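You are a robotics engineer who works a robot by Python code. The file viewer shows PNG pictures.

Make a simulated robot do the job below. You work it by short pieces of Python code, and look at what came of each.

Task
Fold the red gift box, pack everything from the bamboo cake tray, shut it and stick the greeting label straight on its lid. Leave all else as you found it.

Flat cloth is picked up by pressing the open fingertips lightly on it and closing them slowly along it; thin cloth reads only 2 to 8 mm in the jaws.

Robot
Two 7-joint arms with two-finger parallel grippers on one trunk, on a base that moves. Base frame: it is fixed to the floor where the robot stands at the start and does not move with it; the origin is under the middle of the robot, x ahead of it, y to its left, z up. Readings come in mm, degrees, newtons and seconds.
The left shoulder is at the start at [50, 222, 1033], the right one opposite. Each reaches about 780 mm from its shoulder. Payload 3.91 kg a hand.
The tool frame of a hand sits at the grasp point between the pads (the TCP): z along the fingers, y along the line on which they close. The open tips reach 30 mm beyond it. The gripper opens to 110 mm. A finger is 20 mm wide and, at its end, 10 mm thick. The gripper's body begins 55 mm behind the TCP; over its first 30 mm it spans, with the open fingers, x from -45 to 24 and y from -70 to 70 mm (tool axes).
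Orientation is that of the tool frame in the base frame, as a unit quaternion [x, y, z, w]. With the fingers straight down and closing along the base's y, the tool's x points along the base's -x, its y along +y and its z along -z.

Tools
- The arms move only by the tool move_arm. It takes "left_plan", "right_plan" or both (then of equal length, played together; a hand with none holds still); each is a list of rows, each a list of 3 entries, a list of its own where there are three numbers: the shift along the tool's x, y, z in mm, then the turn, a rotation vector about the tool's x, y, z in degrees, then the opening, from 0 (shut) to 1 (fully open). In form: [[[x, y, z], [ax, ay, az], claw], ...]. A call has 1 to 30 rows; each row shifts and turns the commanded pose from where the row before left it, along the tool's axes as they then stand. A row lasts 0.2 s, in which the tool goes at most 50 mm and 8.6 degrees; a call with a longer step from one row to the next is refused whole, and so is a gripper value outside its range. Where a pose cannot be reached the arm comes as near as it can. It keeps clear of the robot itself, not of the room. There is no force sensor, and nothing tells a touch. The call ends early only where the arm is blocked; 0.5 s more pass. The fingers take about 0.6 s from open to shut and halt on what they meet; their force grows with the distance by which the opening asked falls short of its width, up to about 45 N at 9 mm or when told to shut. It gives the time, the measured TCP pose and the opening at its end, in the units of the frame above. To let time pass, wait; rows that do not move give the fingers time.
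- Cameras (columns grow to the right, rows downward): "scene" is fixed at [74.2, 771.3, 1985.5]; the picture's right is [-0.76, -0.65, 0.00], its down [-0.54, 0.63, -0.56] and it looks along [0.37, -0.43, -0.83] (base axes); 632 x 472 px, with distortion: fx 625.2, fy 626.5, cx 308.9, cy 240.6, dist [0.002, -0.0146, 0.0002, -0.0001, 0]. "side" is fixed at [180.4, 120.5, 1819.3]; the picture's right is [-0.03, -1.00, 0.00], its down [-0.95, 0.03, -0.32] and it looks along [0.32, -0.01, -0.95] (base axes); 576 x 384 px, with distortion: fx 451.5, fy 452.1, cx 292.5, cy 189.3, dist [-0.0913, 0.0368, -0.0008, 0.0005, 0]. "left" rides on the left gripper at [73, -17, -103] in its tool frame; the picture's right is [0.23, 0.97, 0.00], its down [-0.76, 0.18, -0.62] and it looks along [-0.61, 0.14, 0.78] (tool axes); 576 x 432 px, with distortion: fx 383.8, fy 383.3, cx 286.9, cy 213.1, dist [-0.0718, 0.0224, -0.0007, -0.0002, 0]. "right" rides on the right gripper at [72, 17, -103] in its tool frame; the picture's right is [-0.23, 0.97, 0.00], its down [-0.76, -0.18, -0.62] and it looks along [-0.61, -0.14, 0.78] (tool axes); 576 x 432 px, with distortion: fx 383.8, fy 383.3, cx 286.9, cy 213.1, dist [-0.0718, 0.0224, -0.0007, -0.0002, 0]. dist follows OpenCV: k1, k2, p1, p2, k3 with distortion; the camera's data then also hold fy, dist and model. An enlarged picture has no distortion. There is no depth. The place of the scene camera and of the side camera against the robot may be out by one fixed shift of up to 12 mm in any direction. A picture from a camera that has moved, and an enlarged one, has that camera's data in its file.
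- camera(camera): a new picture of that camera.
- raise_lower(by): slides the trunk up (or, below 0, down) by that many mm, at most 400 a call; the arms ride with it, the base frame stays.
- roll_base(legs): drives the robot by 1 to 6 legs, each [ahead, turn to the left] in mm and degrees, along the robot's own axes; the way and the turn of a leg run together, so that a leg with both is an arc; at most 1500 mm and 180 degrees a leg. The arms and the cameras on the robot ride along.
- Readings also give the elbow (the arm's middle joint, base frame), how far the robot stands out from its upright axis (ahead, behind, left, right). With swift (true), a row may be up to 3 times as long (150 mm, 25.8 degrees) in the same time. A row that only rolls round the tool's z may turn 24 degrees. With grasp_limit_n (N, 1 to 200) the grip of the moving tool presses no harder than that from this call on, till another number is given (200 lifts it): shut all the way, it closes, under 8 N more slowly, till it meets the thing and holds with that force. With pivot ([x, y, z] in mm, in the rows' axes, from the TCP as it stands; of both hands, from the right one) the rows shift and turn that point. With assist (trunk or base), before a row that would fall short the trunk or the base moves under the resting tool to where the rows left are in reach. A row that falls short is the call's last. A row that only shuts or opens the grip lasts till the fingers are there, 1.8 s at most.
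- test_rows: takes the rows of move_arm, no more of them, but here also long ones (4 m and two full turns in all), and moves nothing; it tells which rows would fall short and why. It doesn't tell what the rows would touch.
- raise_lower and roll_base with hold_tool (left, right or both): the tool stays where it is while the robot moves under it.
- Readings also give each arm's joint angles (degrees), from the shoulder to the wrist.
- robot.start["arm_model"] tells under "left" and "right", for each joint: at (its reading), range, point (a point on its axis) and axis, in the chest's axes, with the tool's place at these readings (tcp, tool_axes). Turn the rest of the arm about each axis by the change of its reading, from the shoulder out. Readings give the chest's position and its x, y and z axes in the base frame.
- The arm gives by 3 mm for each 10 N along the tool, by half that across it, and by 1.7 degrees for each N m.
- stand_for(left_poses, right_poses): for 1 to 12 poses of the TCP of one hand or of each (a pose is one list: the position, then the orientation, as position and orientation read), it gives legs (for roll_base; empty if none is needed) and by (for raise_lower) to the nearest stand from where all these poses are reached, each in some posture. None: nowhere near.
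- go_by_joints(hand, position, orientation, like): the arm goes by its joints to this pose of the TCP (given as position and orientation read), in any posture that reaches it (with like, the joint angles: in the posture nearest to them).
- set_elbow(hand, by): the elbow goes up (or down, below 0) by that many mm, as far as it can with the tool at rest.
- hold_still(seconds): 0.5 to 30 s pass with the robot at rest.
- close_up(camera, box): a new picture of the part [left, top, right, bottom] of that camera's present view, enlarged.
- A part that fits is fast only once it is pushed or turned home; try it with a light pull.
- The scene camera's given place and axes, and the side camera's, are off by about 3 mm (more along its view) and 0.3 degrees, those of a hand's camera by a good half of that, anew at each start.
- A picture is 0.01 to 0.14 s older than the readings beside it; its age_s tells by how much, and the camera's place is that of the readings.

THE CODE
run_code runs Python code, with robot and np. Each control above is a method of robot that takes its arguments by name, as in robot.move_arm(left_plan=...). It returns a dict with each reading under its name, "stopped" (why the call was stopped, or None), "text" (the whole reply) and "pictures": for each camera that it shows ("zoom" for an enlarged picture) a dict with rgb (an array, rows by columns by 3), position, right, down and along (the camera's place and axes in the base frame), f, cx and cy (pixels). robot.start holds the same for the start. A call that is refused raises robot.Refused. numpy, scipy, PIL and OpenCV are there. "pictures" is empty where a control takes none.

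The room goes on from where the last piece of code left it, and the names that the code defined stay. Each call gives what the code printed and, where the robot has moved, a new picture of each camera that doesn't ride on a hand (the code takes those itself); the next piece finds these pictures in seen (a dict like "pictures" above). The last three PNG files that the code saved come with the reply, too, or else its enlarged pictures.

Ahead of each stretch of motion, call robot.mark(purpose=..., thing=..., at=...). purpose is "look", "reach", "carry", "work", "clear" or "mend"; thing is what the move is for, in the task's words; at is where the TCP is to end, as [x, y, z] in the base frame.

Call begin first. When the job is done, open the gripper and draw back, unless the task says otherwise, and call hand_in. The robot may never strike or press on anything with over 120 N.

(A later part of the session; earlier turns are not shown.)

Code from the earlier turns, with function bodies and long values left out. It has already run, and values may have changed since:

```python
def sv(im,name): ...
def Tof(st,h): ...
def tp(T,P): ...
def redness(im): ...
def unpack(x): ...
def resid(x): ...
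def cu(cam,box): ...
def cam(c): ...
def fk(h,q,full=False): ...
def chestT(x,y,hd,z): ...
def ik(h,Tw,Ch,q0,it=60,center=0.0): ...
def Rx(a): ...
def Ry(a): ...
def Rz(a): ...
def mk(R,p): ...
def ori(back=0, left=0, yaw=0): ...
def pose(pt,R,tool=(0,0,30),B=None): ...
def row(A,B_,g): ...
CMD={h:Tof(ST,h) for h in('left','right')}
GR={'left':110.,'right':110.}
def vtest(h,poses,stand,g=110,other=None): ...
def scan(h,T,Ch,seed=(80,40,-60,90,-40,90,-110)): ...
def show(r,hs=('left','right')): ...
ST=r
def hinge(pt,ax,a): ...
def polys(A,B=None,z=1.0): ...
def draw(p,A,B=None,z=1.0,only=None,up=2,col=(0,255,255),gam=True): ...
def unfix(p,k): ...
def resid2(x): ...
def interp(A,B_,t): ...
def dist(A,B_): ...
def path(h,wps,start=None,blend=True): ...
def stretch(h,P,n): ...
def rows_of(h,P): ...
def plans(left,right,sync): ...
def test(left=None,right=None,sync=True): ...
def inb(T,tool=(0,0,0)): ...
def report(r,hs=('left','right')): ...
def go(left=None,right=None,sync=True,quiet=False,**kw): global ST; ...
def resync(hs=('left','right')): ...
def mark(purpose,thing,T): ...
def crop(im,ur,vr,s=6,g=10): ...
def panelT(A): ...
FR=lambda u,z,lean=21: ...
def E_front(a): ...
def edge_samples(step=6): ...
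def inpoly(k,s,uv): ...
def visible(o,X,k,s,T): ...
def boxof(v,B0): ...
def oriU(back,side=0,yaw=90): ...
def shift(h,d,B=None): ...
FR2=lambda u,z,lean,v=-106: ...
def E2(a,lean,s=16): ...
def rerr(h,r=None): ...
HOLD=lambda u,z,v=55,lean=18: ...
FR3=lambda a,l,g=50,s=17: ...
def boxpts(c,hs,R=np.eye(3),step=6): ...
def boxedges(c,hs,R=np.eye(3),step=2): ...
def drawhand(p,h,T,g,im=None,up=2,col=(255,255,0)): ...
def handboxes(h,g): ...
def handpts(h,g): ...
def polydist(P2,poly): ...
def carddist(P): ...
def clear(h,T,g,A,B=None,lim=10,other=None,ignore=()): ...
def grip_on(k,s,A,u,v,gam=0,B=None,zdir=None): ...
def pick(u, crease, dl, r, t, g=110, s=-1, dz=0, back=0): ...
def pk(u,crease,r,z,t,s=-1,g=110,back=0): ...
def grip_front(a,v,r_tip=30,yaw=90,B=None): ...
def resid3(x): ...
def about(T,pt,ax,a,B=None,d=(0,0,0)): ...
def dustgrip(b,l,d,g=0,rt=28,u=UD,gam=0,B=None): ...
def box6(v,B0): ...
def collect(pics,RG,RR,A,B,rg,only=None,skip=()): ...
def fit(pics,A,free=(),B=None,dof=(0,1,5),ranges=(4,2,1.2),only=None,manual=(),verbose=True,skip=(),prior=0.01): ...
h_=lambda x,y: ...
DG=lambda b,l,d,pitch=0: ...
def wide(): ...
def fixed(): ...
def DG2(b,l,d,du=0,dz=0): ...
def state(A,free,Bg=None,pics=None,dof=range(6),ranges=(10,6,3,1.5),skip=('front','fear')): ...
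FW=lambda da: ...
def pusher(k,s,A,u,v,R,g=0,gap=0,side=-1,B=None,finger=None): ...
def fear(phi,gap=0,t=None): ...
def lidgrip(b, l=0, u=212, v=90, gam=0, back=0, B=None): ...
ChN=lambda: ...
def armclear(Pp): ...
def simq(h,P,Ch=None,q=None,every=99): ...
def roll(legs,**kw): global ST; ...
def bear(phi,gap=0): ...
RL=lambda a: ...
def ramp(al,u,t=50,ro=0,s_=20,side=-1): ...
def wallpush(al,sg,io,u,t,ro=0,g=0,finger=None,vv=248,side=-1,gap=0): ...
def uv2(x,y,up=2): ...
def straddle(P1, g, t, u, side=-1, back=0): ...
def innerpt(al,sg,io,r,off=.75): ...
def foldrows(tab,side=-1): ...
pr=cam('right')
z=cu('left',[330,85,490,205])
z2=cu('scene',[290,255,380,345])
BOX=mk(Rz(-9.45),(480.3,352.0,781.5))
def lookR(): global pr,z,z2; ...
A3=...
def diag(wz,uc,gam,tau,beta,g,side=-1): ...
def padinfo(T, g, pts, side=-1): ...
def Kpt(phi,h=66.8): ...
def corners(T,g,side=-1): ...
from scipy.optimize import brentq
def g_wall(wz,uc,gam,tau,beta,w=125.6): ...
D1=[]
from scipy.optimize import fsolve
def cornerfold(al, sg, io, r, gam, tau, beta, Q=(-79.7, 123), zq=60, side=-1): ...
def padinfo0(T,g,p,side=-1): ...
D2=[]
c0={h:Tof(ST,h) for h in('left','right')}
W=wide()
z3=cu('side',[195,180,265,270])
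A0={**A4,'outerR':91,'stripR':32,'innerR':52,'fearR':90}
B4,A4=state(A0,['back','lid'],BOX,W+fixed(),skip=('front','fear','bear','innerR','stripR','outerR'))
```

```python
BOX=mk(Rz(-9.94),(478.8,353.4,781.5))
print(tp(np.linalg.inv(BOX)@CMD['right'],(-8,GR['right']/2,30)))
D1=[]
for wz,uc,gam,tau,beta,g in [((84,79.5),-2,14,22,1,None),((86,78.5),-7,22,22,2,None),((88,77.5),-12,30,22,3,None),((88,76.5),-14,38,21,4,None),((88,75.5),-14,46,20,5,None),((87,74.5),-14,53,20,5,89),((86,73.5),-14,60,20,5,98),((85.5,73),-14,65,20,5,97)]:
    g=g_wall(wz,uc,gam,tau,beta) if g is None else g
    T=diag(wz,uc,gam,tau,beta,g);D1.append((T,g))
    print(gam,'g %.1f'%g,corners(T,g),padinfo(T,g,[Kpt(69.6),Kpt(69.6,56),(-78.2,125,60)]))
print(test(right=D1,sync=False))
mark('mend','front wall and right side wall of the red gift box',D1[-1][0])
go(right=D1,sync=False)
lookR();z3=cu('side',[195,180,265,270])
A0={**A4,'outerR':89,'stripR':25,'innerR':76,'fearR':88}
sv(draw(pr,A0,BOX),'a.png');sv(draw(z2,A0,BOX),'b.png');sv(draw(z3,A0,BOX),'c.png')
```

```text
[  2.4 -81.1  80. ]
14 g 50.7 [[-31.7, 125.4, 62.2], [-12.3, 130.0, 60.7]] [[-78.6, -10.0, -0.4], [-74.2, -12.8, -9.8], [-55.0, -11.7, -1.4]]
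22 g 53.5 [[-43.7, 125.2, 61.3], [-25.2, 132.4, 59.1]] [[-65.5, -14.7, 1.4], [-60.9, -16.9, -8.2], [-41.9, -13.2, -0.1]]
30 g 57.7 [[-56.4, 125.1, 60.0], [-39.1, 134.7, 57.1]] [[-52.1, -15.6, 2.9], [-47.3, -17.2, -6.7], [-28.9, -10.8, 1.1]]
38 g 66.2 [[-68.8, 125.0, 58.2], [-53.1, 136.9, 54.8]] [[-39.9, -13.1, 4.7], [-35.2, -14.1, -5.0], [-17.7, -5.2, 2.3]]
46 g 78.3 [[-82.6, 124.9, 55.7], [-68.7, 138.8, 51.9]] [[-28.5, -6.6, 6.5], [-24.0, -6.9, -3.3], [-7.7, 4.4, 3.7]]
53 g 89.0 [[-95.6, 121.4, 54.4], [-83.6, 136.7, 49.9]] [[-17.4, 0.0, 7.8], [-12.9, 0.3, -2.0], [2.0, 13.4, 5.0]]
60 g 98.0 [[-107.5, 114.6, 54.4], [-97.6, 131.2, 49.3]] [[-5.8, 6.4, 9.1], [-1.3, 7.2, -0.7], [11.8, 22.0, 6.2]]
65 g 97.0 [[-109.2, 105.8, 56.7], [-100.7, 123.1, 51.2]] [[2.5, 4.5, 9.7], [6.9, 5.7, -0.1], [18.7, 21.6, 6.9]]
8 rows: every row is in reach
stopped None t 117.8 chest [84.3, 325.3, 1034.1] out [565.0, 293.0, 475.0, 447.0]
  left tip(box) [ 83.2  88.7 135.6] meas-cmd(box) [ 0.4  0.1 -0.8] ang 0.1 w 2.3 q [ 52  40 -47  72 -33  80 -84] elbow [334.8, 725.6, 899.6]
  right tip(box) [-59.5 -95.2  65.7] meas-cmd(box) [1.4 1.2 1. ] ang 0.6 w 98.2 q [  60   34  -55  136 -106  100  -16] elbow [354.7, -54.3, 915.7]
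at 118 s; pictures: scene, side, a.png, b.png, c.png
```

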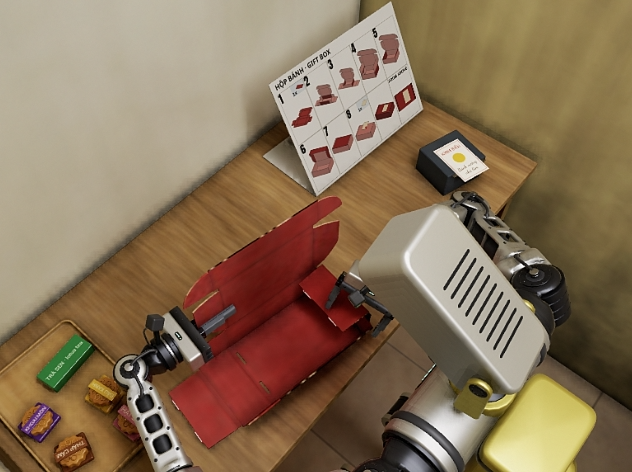

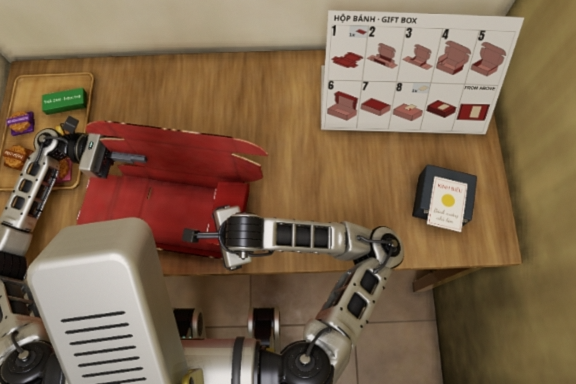

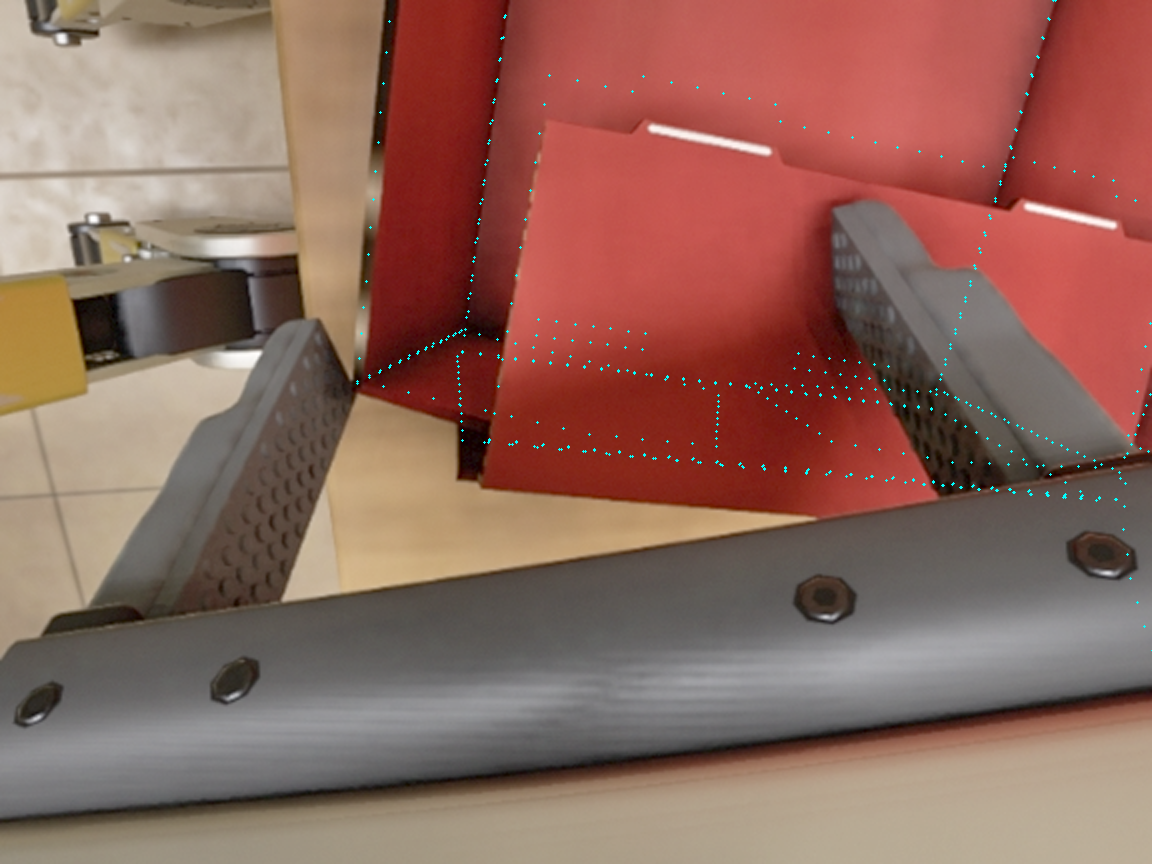

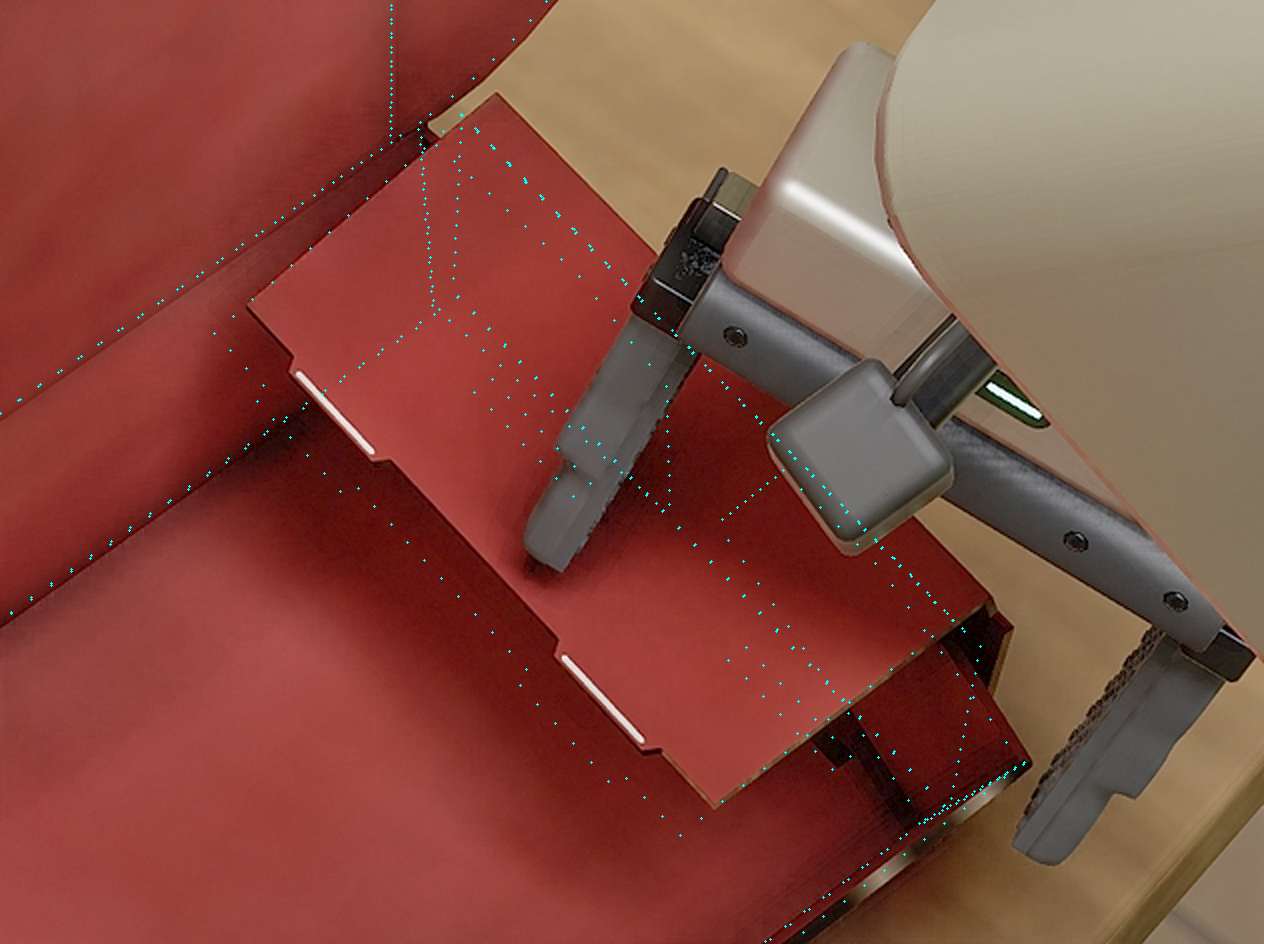

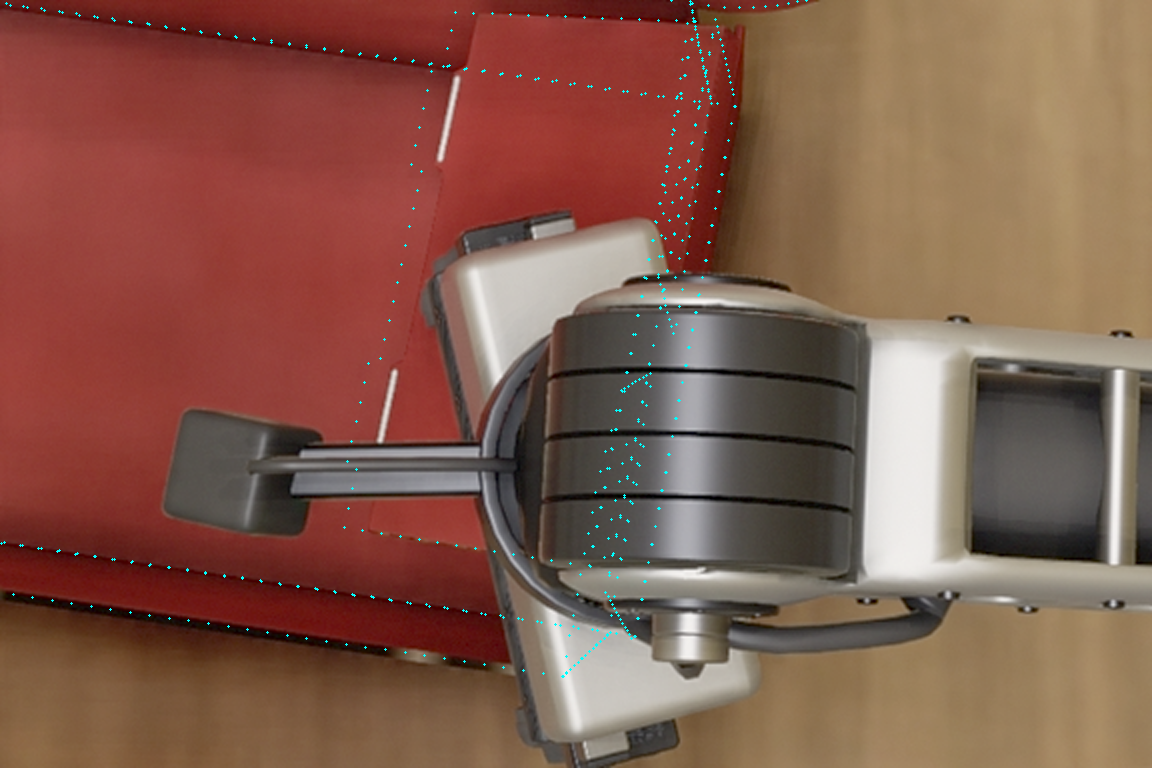

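```python
man=[(pr,'fear',-1,(-143.5,117.6),uv2(359,388)),(pr,'inner',-1,(-71,270.7),uv2(547,122)),(pr,'inner',-1,(-73.8,203.5),uv2(481,486)),(pr,'outer',-1,(-78.2,193.6),uv2(459,478)),(pr,'base',-1,(-76.7,117.6),uv2(466,332)),
 (z2,'fear',-1,(-143.5,117.6),uv2(1031,763)),(z2,'inner',-1,(-71,270.7),uv2(716,806)),(z2,'inner',-1,(71,270.7),uv2(248,304)),(z2,'outer',-1,(-78.2,193.6),uv2(1012,626)),(z2,'inner',-1,(73.8,203.5),uv2(497,95)),(z2,'inner',-1,(-73.8,203.5),uv2(993,601))]
B5,A5=fit([pr,z2],{**A0,'outerR':82},['front','outerR','stripR','innerR'],B=BOX,dof=(0,1),ranges=(),manual=man,prior=0.02)
PT=panelT(A5)
print('H2',tp(PT['inner',-1],(0,-203.5,.75)),'H1',tp(PT['strip',-1],(0,-193.6,.75)))
Tm=Tof(ST,'right');print(tp(np.linalg.inv(BOX)@Tm,[(-10,49,30),(10,49,30)]))
zz=cu('right',[120,130,300,265]);sv(draw(zz,A5,B5),'a.png');sv(draw(z2,A5,B5),'b.png')
```

```text
pose [478.3 352.5 781.5] yaw -9.94 pitch 0.0 roll 0.0 {'front': 69.8, 'outerR': 83.1, 'stripR': 26.3, 'innerR': 78.0} n 0 med 0.00 {}
  manual res [-0.5 -0.2 -0.8  0.1  0.2 -0.6 -0.5 -0.1 -0.7  0.2 -0.5 -0.2 -0.2 -0.3  0.  -0.   0.2 -0.2 -0.1 -0.4 -0.8 -1. ]
H2 [   0.  -129.3   78.9] H1 [   0.  -132.6   69.5]
[[-11.1 -85.8  74.2]
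 [-19.6 -68.5  79.7]]
at 118 s; pictures: a.png, b.png
```

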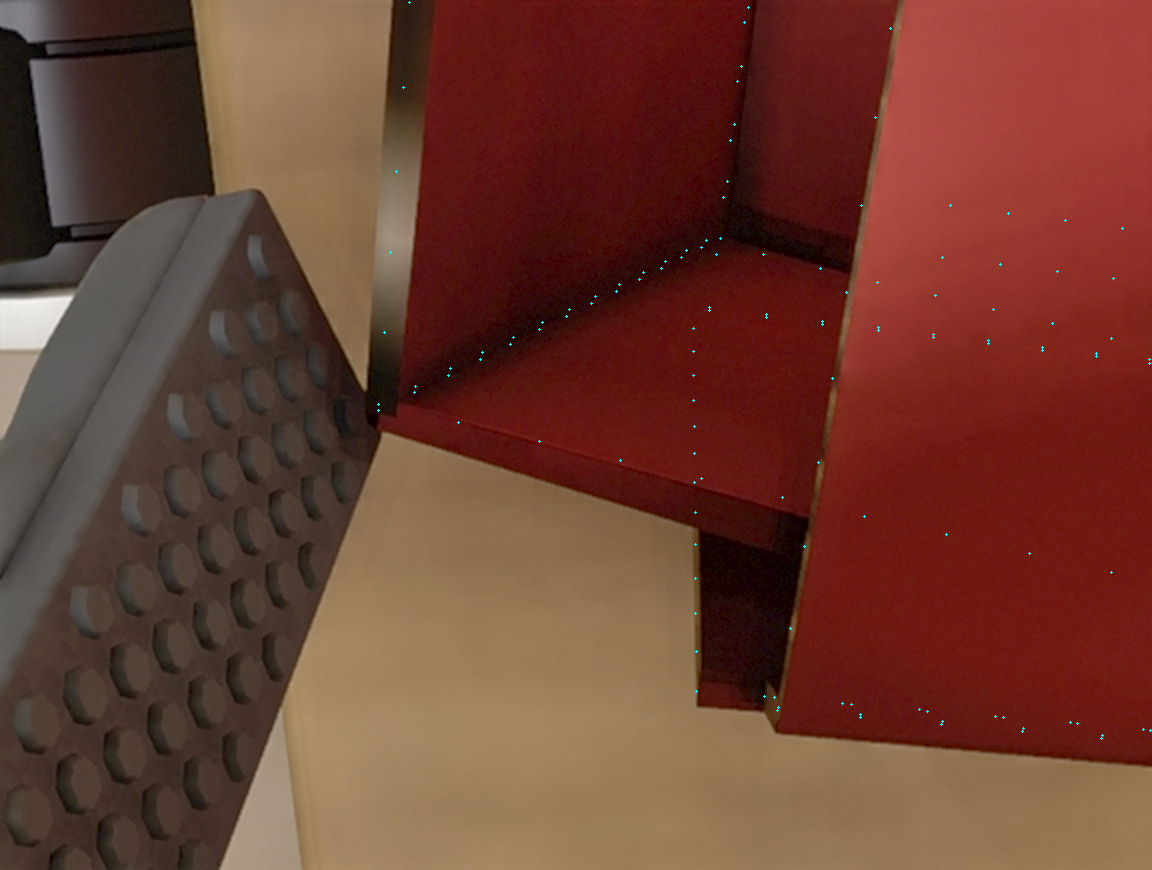

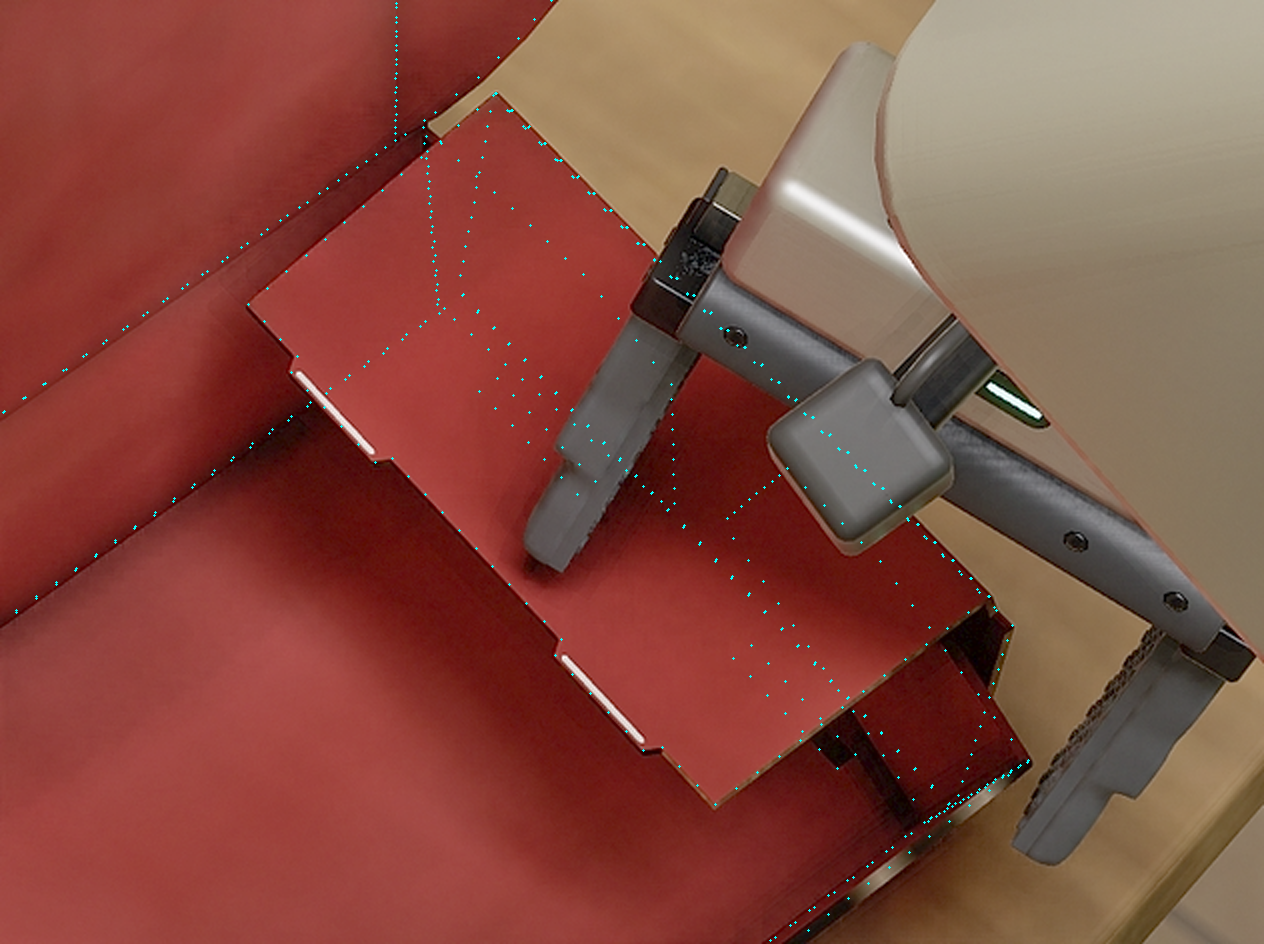

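```python
BOX=mk(Rz(-9.94),(478.4,352.7,781.5))
def byK(wz,uc,tau,beta,K,lat,side=-1):
    def f(x):
        p=padinfo0(diag(wz,uc,x[0],tau,beta,x[1],side),x[1],K,side);return [p[0]-lat,p[1]]
    gam,g=fsolve(f,[55,85]);return diag(wz,uc,gam,tau,beta,g,side),g,gam
D3=[]
for wz,uc,tau,beta,phi,lat in [((83.5,73.3),-13.7,19,4.5,72,-3),((81,73),-13.7,17.5,4,77,-5.5),((78.5,72.3),-13.7,16,3.5,80,-6)]:
    T,g,gam=byK(wz,uc,tau,beta,Kpt(phi),lat);D3.append((T,g))
    print('gam %.1f g %.1f'%(gam,g),corners(T,g),padinfo(T,g,[Kpt(phi),Kpt(phi,56),(-78.2,125,56),(-78.2,125,69),(-78.2,131.8,56),(-78.2,133.4,69)]))
mark('mend','front wall and right side wall of the red gift box',D3[-1][0])
go(right=D3,sync=False)
lookR();zz=cu('right',[120,130,300,265])
A0={**A5,'front':80,'outerR':88,'stripR':33,'innerR':68,'fearR':86}
sv(draw(zz,A0,BOX),'a.png');sv(draw(z2,A0,BOX),'b.png');sv(draw(pr,A0,BOX),'c.png')
```

```text
gam 59.9 g 90.6 [[-100.8, 109.5, 57.1], [-90.8, 126.1, 52.2]] [[-3.0, -0.0, 9.4], [1.2, 0.5, -0.5], [14.5, 12.2, 2.2], [11.3, 15.2, 14.5], [20.1, 9.2, 4.4], [18.3, 11.4, 17.2]]
gam 55.3 g 85.8 [[-94.3, 111.8, 57.4], [-83.0, 127.7, 53.2]] [[-5.5, -0.0, 9.9], [-1.9, -0.4, -0.3], [10.0, 6.0, 1.5], [7.2, 8.9, 13.9], [15.4, 2.4, 3.6], [13.9, 4.5, 16.4]]
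gam 52.4 g 83.7 [[-90.9, 112.5, 57.6], [-78.7, 127.9, 54.0]] [[-6.0, 0.0, 10.0], [-2.9, -0.8, -0.3], [7.7, 2.5, 1.1], [5.3, 5.3, 13.6], [12.9, -1.4, 3.0], [11.8, 0.5, 15.9]]
stopped None t 118.8 chest [84.6, 325.2, 1032.8] out [566.0, 293.0, 475.0, 443.0]
  left tip(box) [ 84.   89.9 136. ] meas-cmd(box) [ 0.8  0.6 -0.4] ang 0.4 w 2.3 q [ 52  40 -47  72 -33  80 -84] elbow [332.2, 724.1, 899.7]
  right tip(box) [-50.  -96.2  64.9] meas-cmd(box) [ 1.8 -0.1  0.1] ang 0.3 w 83.7 q [  66   34  -60  131 -101  100  -29] elbow [368.0, -53.7, 938.3]
at 119 s; pictures: scene, side, a.png, b.png, c.png
```

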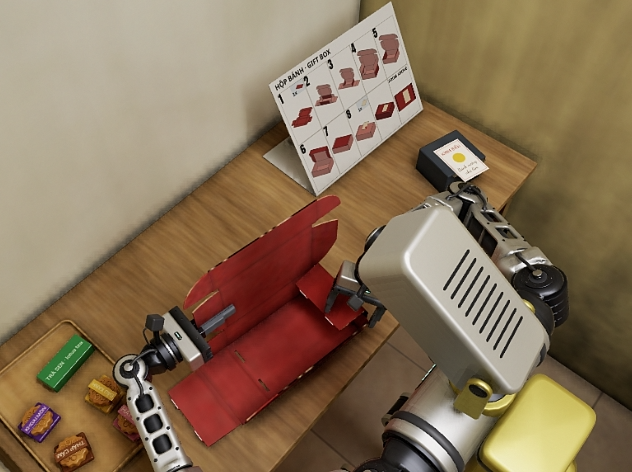

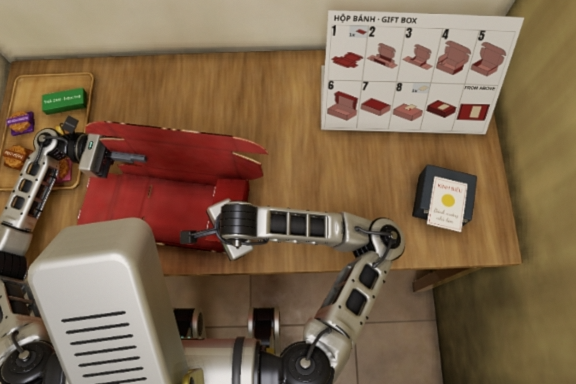

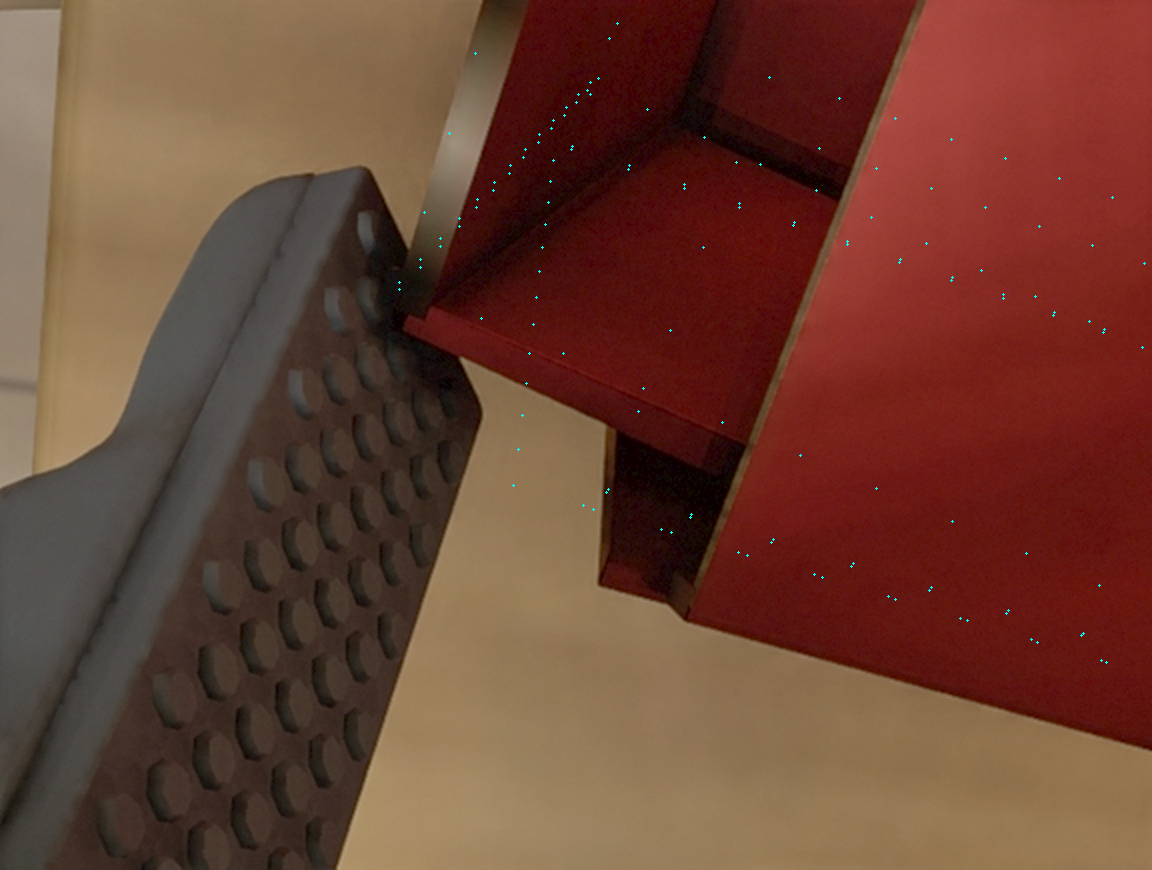

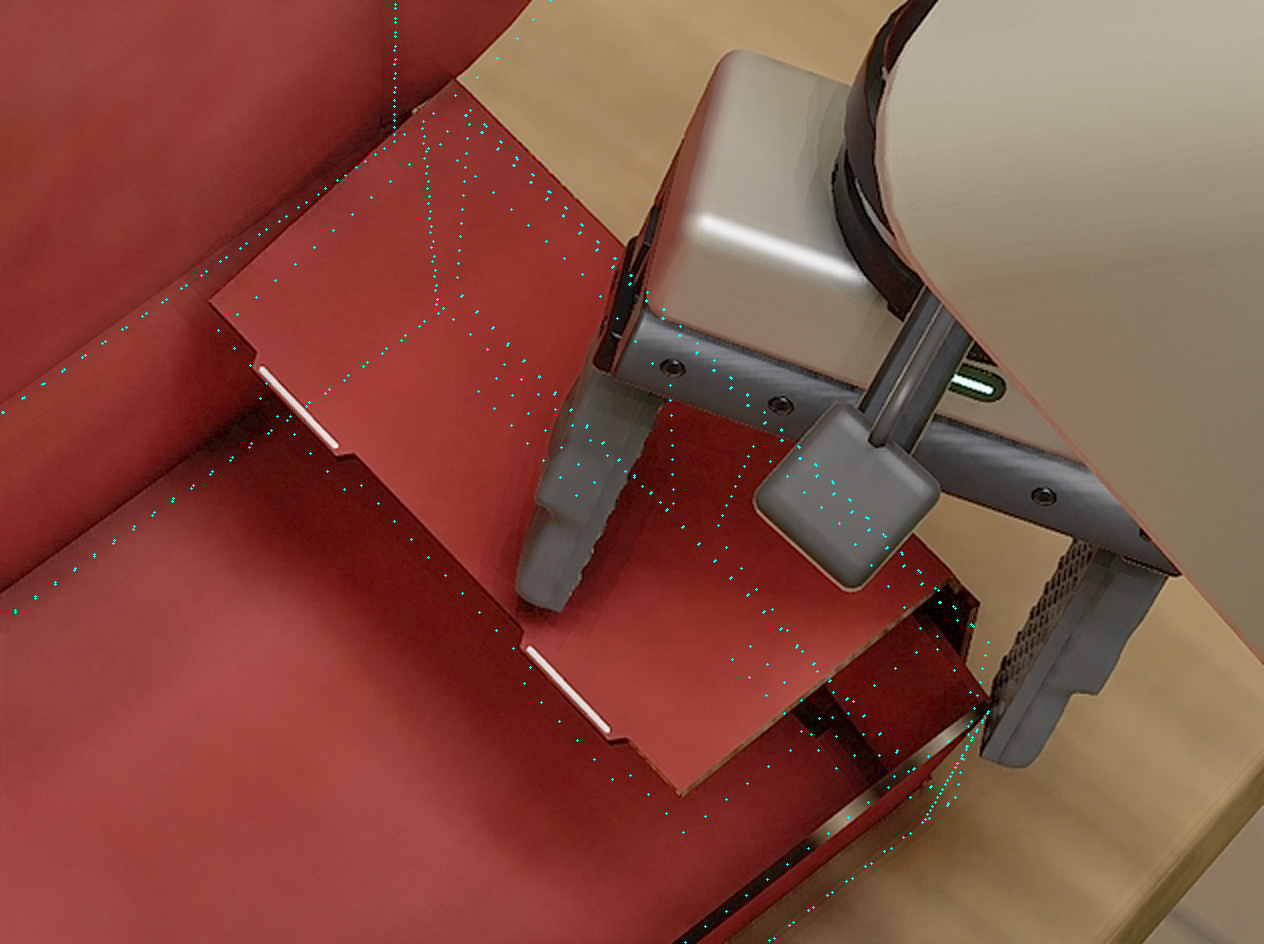

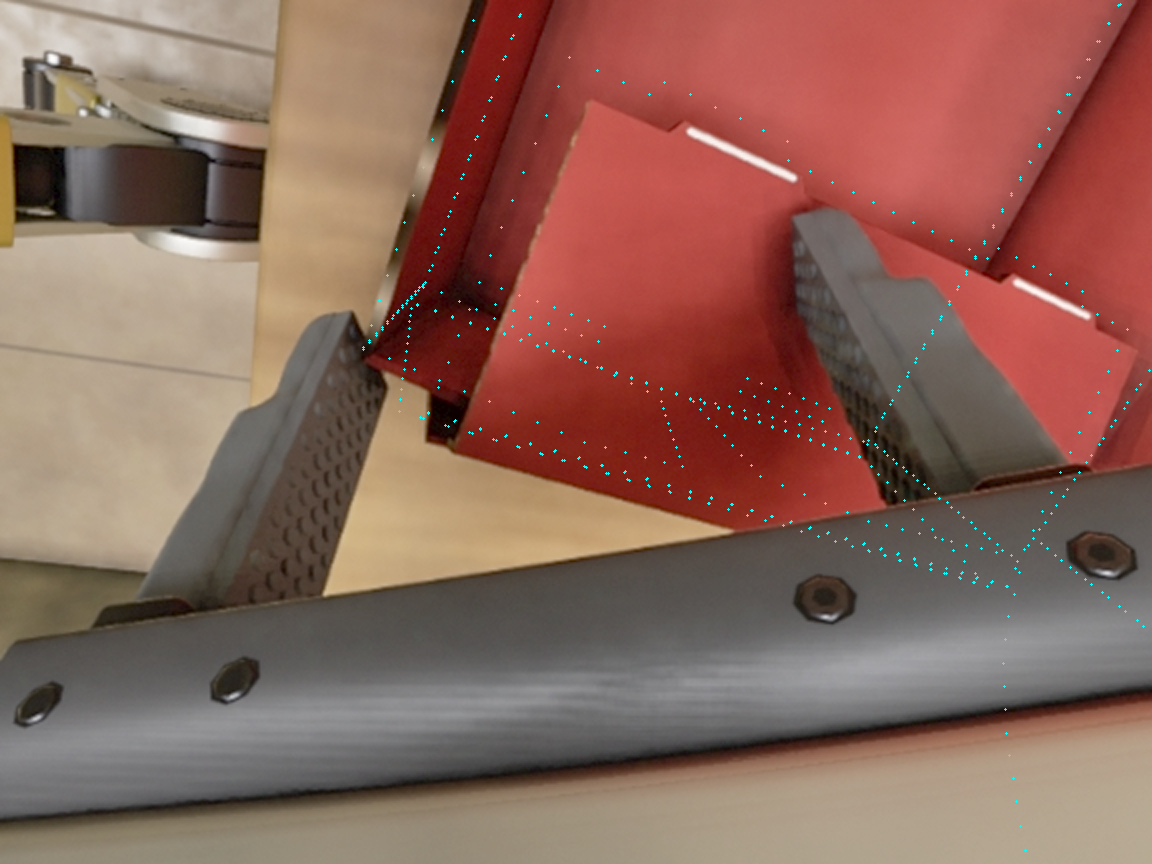

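```python
W=wide();FX=fixed()
B4,A4=state({**A5,'front':73},['back','lid'],BOX@mk(Rz(1.5),(5,0,0)),W+FX,skip=('front','fear','bear','innerR','stripR','outerR'))
man=[(pr,'fear',-1,(-143.5,117.6),uv2(370,356)),(pr,'inner',-1,(-71,270.7),uv2(589,101)),(pr,'inner',-1,(-73.8,203.5),uv2(453,449)),(pr,'outer',-1,(-78.2,193.6),uv2(427,440)),(pr,'base',-1,(-76.7,117.6),uv2(459,287)),(pr,'inner',-1,(71,270.7),uv2(1137,348)),
 (z2,'fear',-1,(-143.5,117.6),uv2(988,703)),(z2,'inner',-1,(-71,270.7),uv2(681,795)),(z2,'inner',-1,(71,270.7),uv2(210,301)),(z2,'outer',-1,(-78.2,193.6),uv2(978,604)),(z2,'inner',-1,(73.8,203.5),uv2(456,80)),(z2,'inner',-1,(-73.8,203.5),uv2(953,579))]
B5,A5=fit([pr,z2],{**A4,'outerR':83},['front','outerR','stripR','innerR'],B=B4,dof=(0,1),ranges=(),manual=man,prior=0.02)
PT=panelT(A5)
print('H2',tp(PT['inner',-1],(0,-203.5,.75)),'H1',tp(PT['strip',-1],(0,-193.6,.75)),'peak',tp(panelT({**A5,'fearR':84})['fear',-1],(-140.4,-165,.75)))
Tm=Tof(ST,'right');print(tp(np.linalg.inv(B5)@Tm,[(-10,42,30),(10,42,30),(-10,-42,30),(10,-42,30)]))
sv(draw(W[0],A5,B5),'a.png');sv(draw(z2,A5,B5),'b.png');sv(draw(z,A5,B5),'c.png')
```

```text
pose [484.5 351.5 781.7] yaw -9.13 pitch -0.3 roll 0.0 {'back': 88.0, 'lid': 2.3} n 763 med 0.26 {'dustL': 69, 'dustR': 108, 'tuckL': 68, 'tuckR': 80, 'tearL': 49, 'tearR': 51, 'outerL': 3, 'stripL': 5, 'innerL': 67, 'innerR': 81, 'slot1L': 60, 'slot2L': 44}
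[[-72.2, 122.8, -0.1], [-68.7, -125.2, -0.2], [81.2, 125.0, 0.6], [84.7, -123.0, 0.5]]
pose [484.3 352.5 781.7] yaw -9.13 pitch -0.3 roll 0.0 {'front': 75.3, 'outerR': 84.9, 'stripR': 29.2, 'innerR': 75.9} n 0 med 0.00 {}
  manual res [ 0.5 -0.8  0.4  0.2  0.8 -0.1  0.3 -0.  -2.2  1.5 -0.1  0.6 -0.9  0.9  0.2  0.1  0.1  0.   0.2  0.1 -0.3  0.3 -0.2 -0.1]
H2 [   0.  -126.4   78.8] H1 [   0.  -130.4   69.8] peak [ -47.2 -122.6   74.3]
[[ -17.3  -80.4   72. ]
 [ -29.2  -64.8   75.8]
 [ -84.6 -127.5   54.3]
 [ -96.5 -111.9   58.1]]
at 119 s; pictures: a.png, b.png, c.png
```

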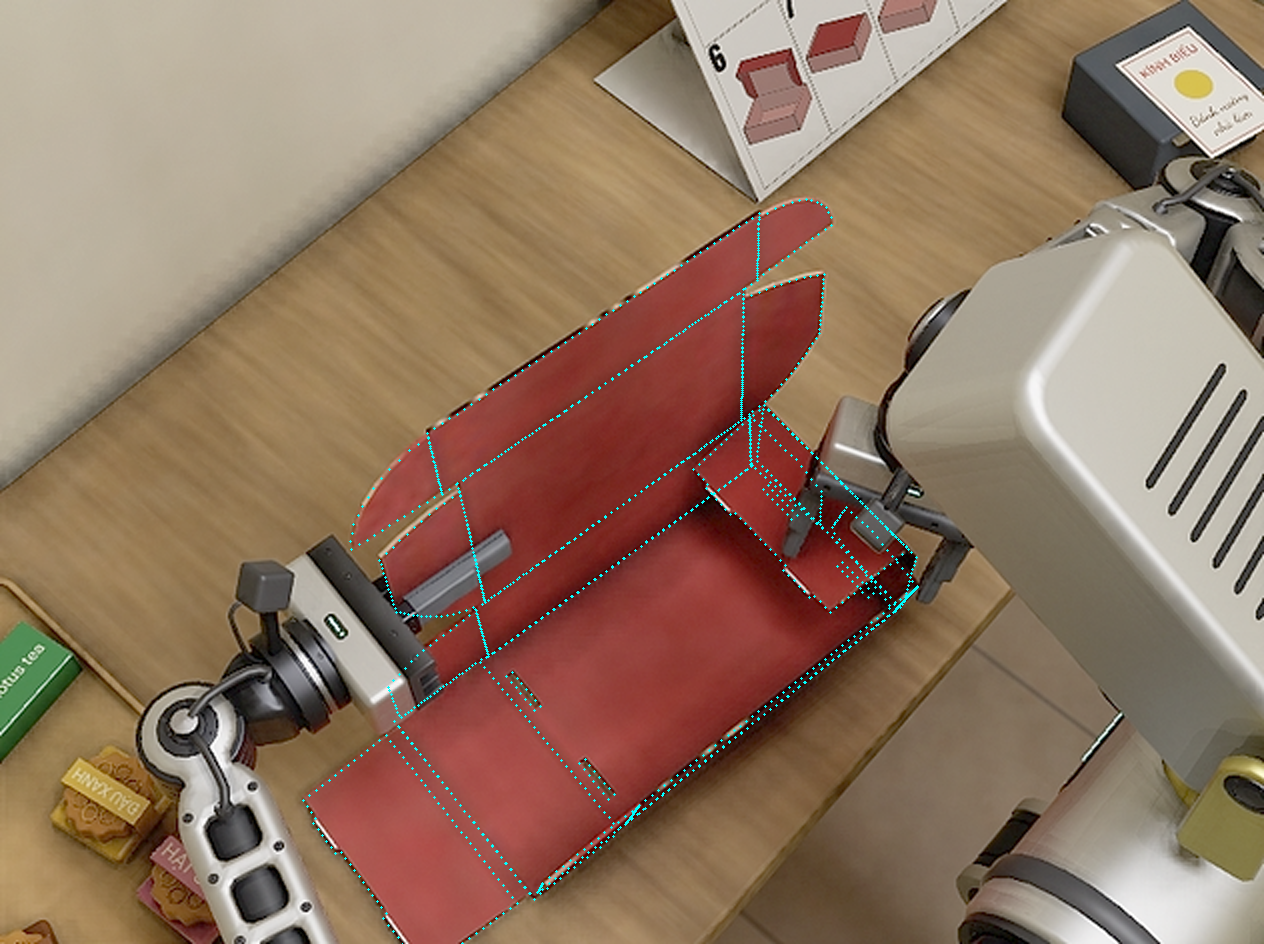

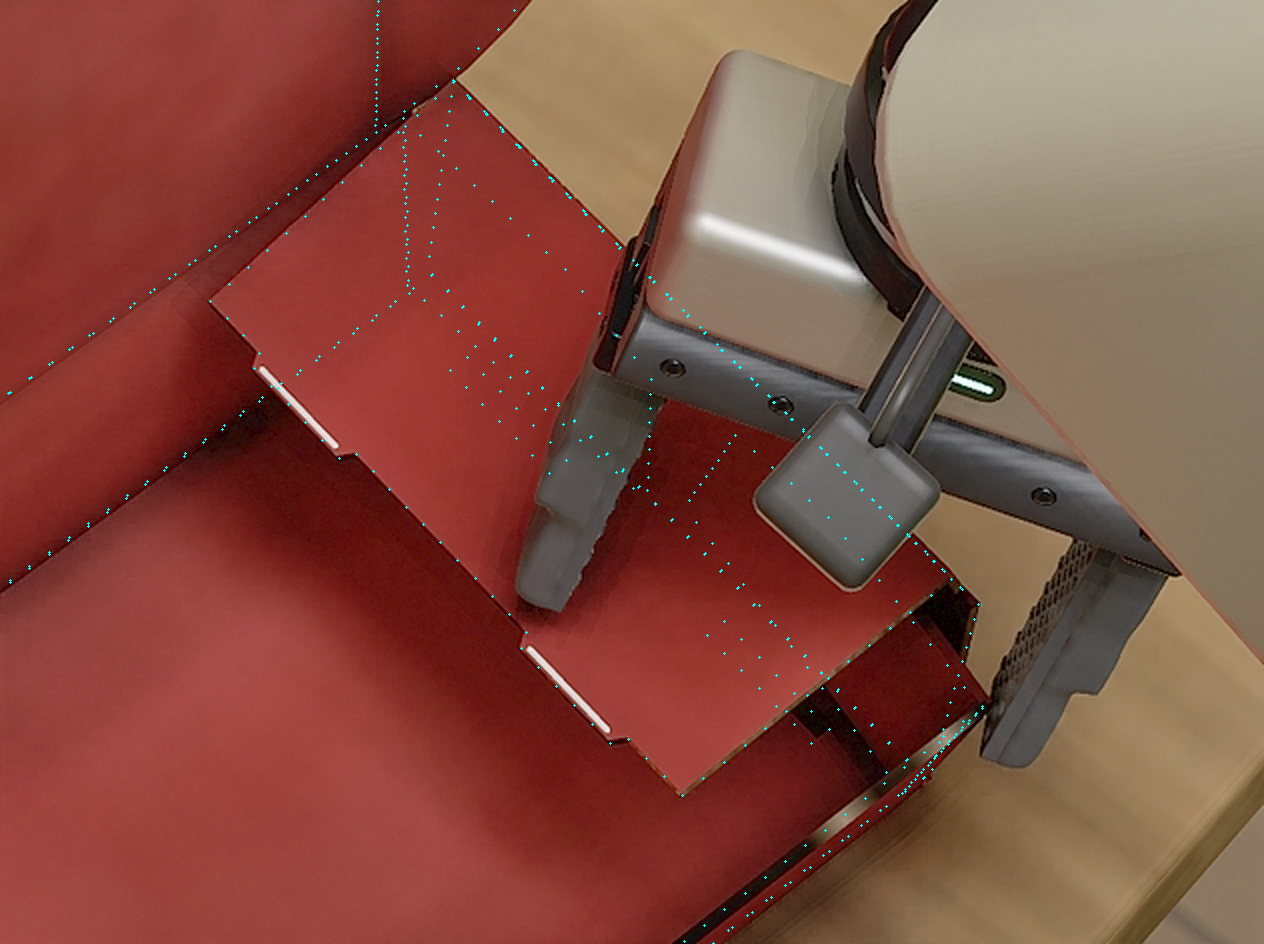

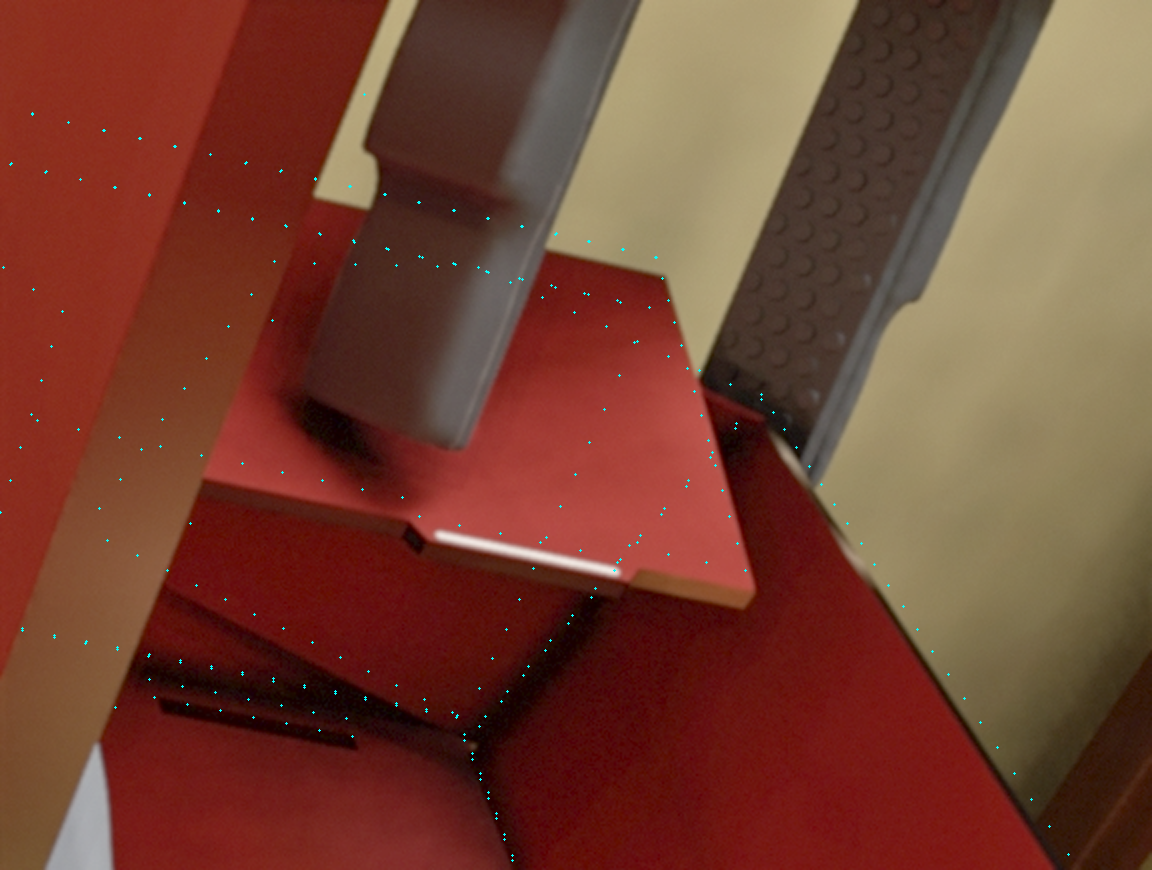

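```python
BOX=mk(Rz(-9.13),(484.4,352.2,781.5))
c=tp(np.linalg.inv(BOX)@CMD['right'],(-8,GR['right']/2,30));print(c)
def byP(wz,uc,tau,beta,P,lat,side=-1):
    return byK(wz,uc,tau,beta,P,lat,side)
D4=[]
for wz,uc,tau,beta,P,lat in [((79.5,72),-19,12,6.5,np.array(Kpt(77,58))+[1,0,0],-5.5),((80,71.5),-18,7.5,9,(-78.2+1.5,129.7,54),7.3)]:
    T,g,gam=byK(wz,uc,tau,beta,P,lat);D4.append((T,g))
    print('gam %.1f g %.1f'%(gam,g),corners(T,g),padinfo(T,g,[Kpt(79),Kpt(79,55),(-78.2,129.7,54),(-78.2,131.1,69)]))
GL3=about(CMD['left'],(79,0,70),(0,-1,0),-2.5,d=(0,0,-1.5))
print(test(left=[(GL3,0)]*2,right=D4,sync=False))
mark('mend','front wall and right side wall of the red gift box',D4[-1][0])
go(left=[(GL3,0)]*3,right=[(CMD['right'],GR['right'])]+D4,sync=False)
lookR();zz=cu('right',[120,130,300,265]);W=wide();FX=fixed()
B4,A4=state({**A5,'front':78,'lid':-1},['back','lid'],BOX,W+FX,skip=('front','fear','bear','innerR','stripR','outerR'))
sv(draw(zz,A4,B4),'a.png');sv(draw(z2,A4,B4),'b.png');sv(draw(pr,A4,B4),'c.png')
```

```text
[-20.8 -78.8  72.3]
gam 50.4 g 80.7 [[-92.1, 114.5, 56.0], [-79.5, 129.9, 54.2]] [[-6.8, 1.4, 10.6], [-4.3, 0.6, -0.9], [10.7, 1.0, -0.4], [10.4, 3.5, 14.4]]
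gam 48.7 g 78.9 [[-88.2, 116.8, 55.4], [-75.2, 131.9, 55.5]] [[-10.0, -0.2, 11.2], [-8.6, -0.9, -0.5], [6.3, -1.1, -1.3], [7.4, 1.0, 13.6]]
2 rows: every row is in reach
stopped None t 120.1 chest [84.3, 325.2, 1033.1] out [570.0, 293.0, 473.0, 423.0]
  left tip(box) [ 83.4  87.1 137. ] meas-cmd(box) [ 2.  -0.6  2.1] ang 0.6 w 2.3 q [ 53  40 -47  71 -32  80 -83] elbow [337.1, 722.9, 901.5]
  right tip(box) [ -51.7 -100.3   63.8] meas-cmd(box) [ 0.8 -1.   0.3] ang 0.2 w 79.0 q [  77   31  -71  130 -102  101  -28] elbow [391.5, -36.0, 980.2]
pose [486.4 350.9 781.7] yaw -8.70 pitch 0.0 roll -0.0 {'back': 88.5, 'lid': -0.1} n 756 med 0.26 {'dustL': 69, 'dustR': 109, 'tuckL': 69, 'tuckR': 80, 'tearL': 44, 'tearR': 53, 'outerL': 20, 'stripL': 6, 'innerL': 64, 'innerR': 55, 'slot1L': 60, 'slot2L': 44}
[[-75.4, 122.5, 0.2], [-73.5, -125.5, 0.3], [78.0, 123.6, 0.1], [79.9, -124.4, 0.2]]
at 120 s; pictures: scene, side, a.png, b.png, c.png
```

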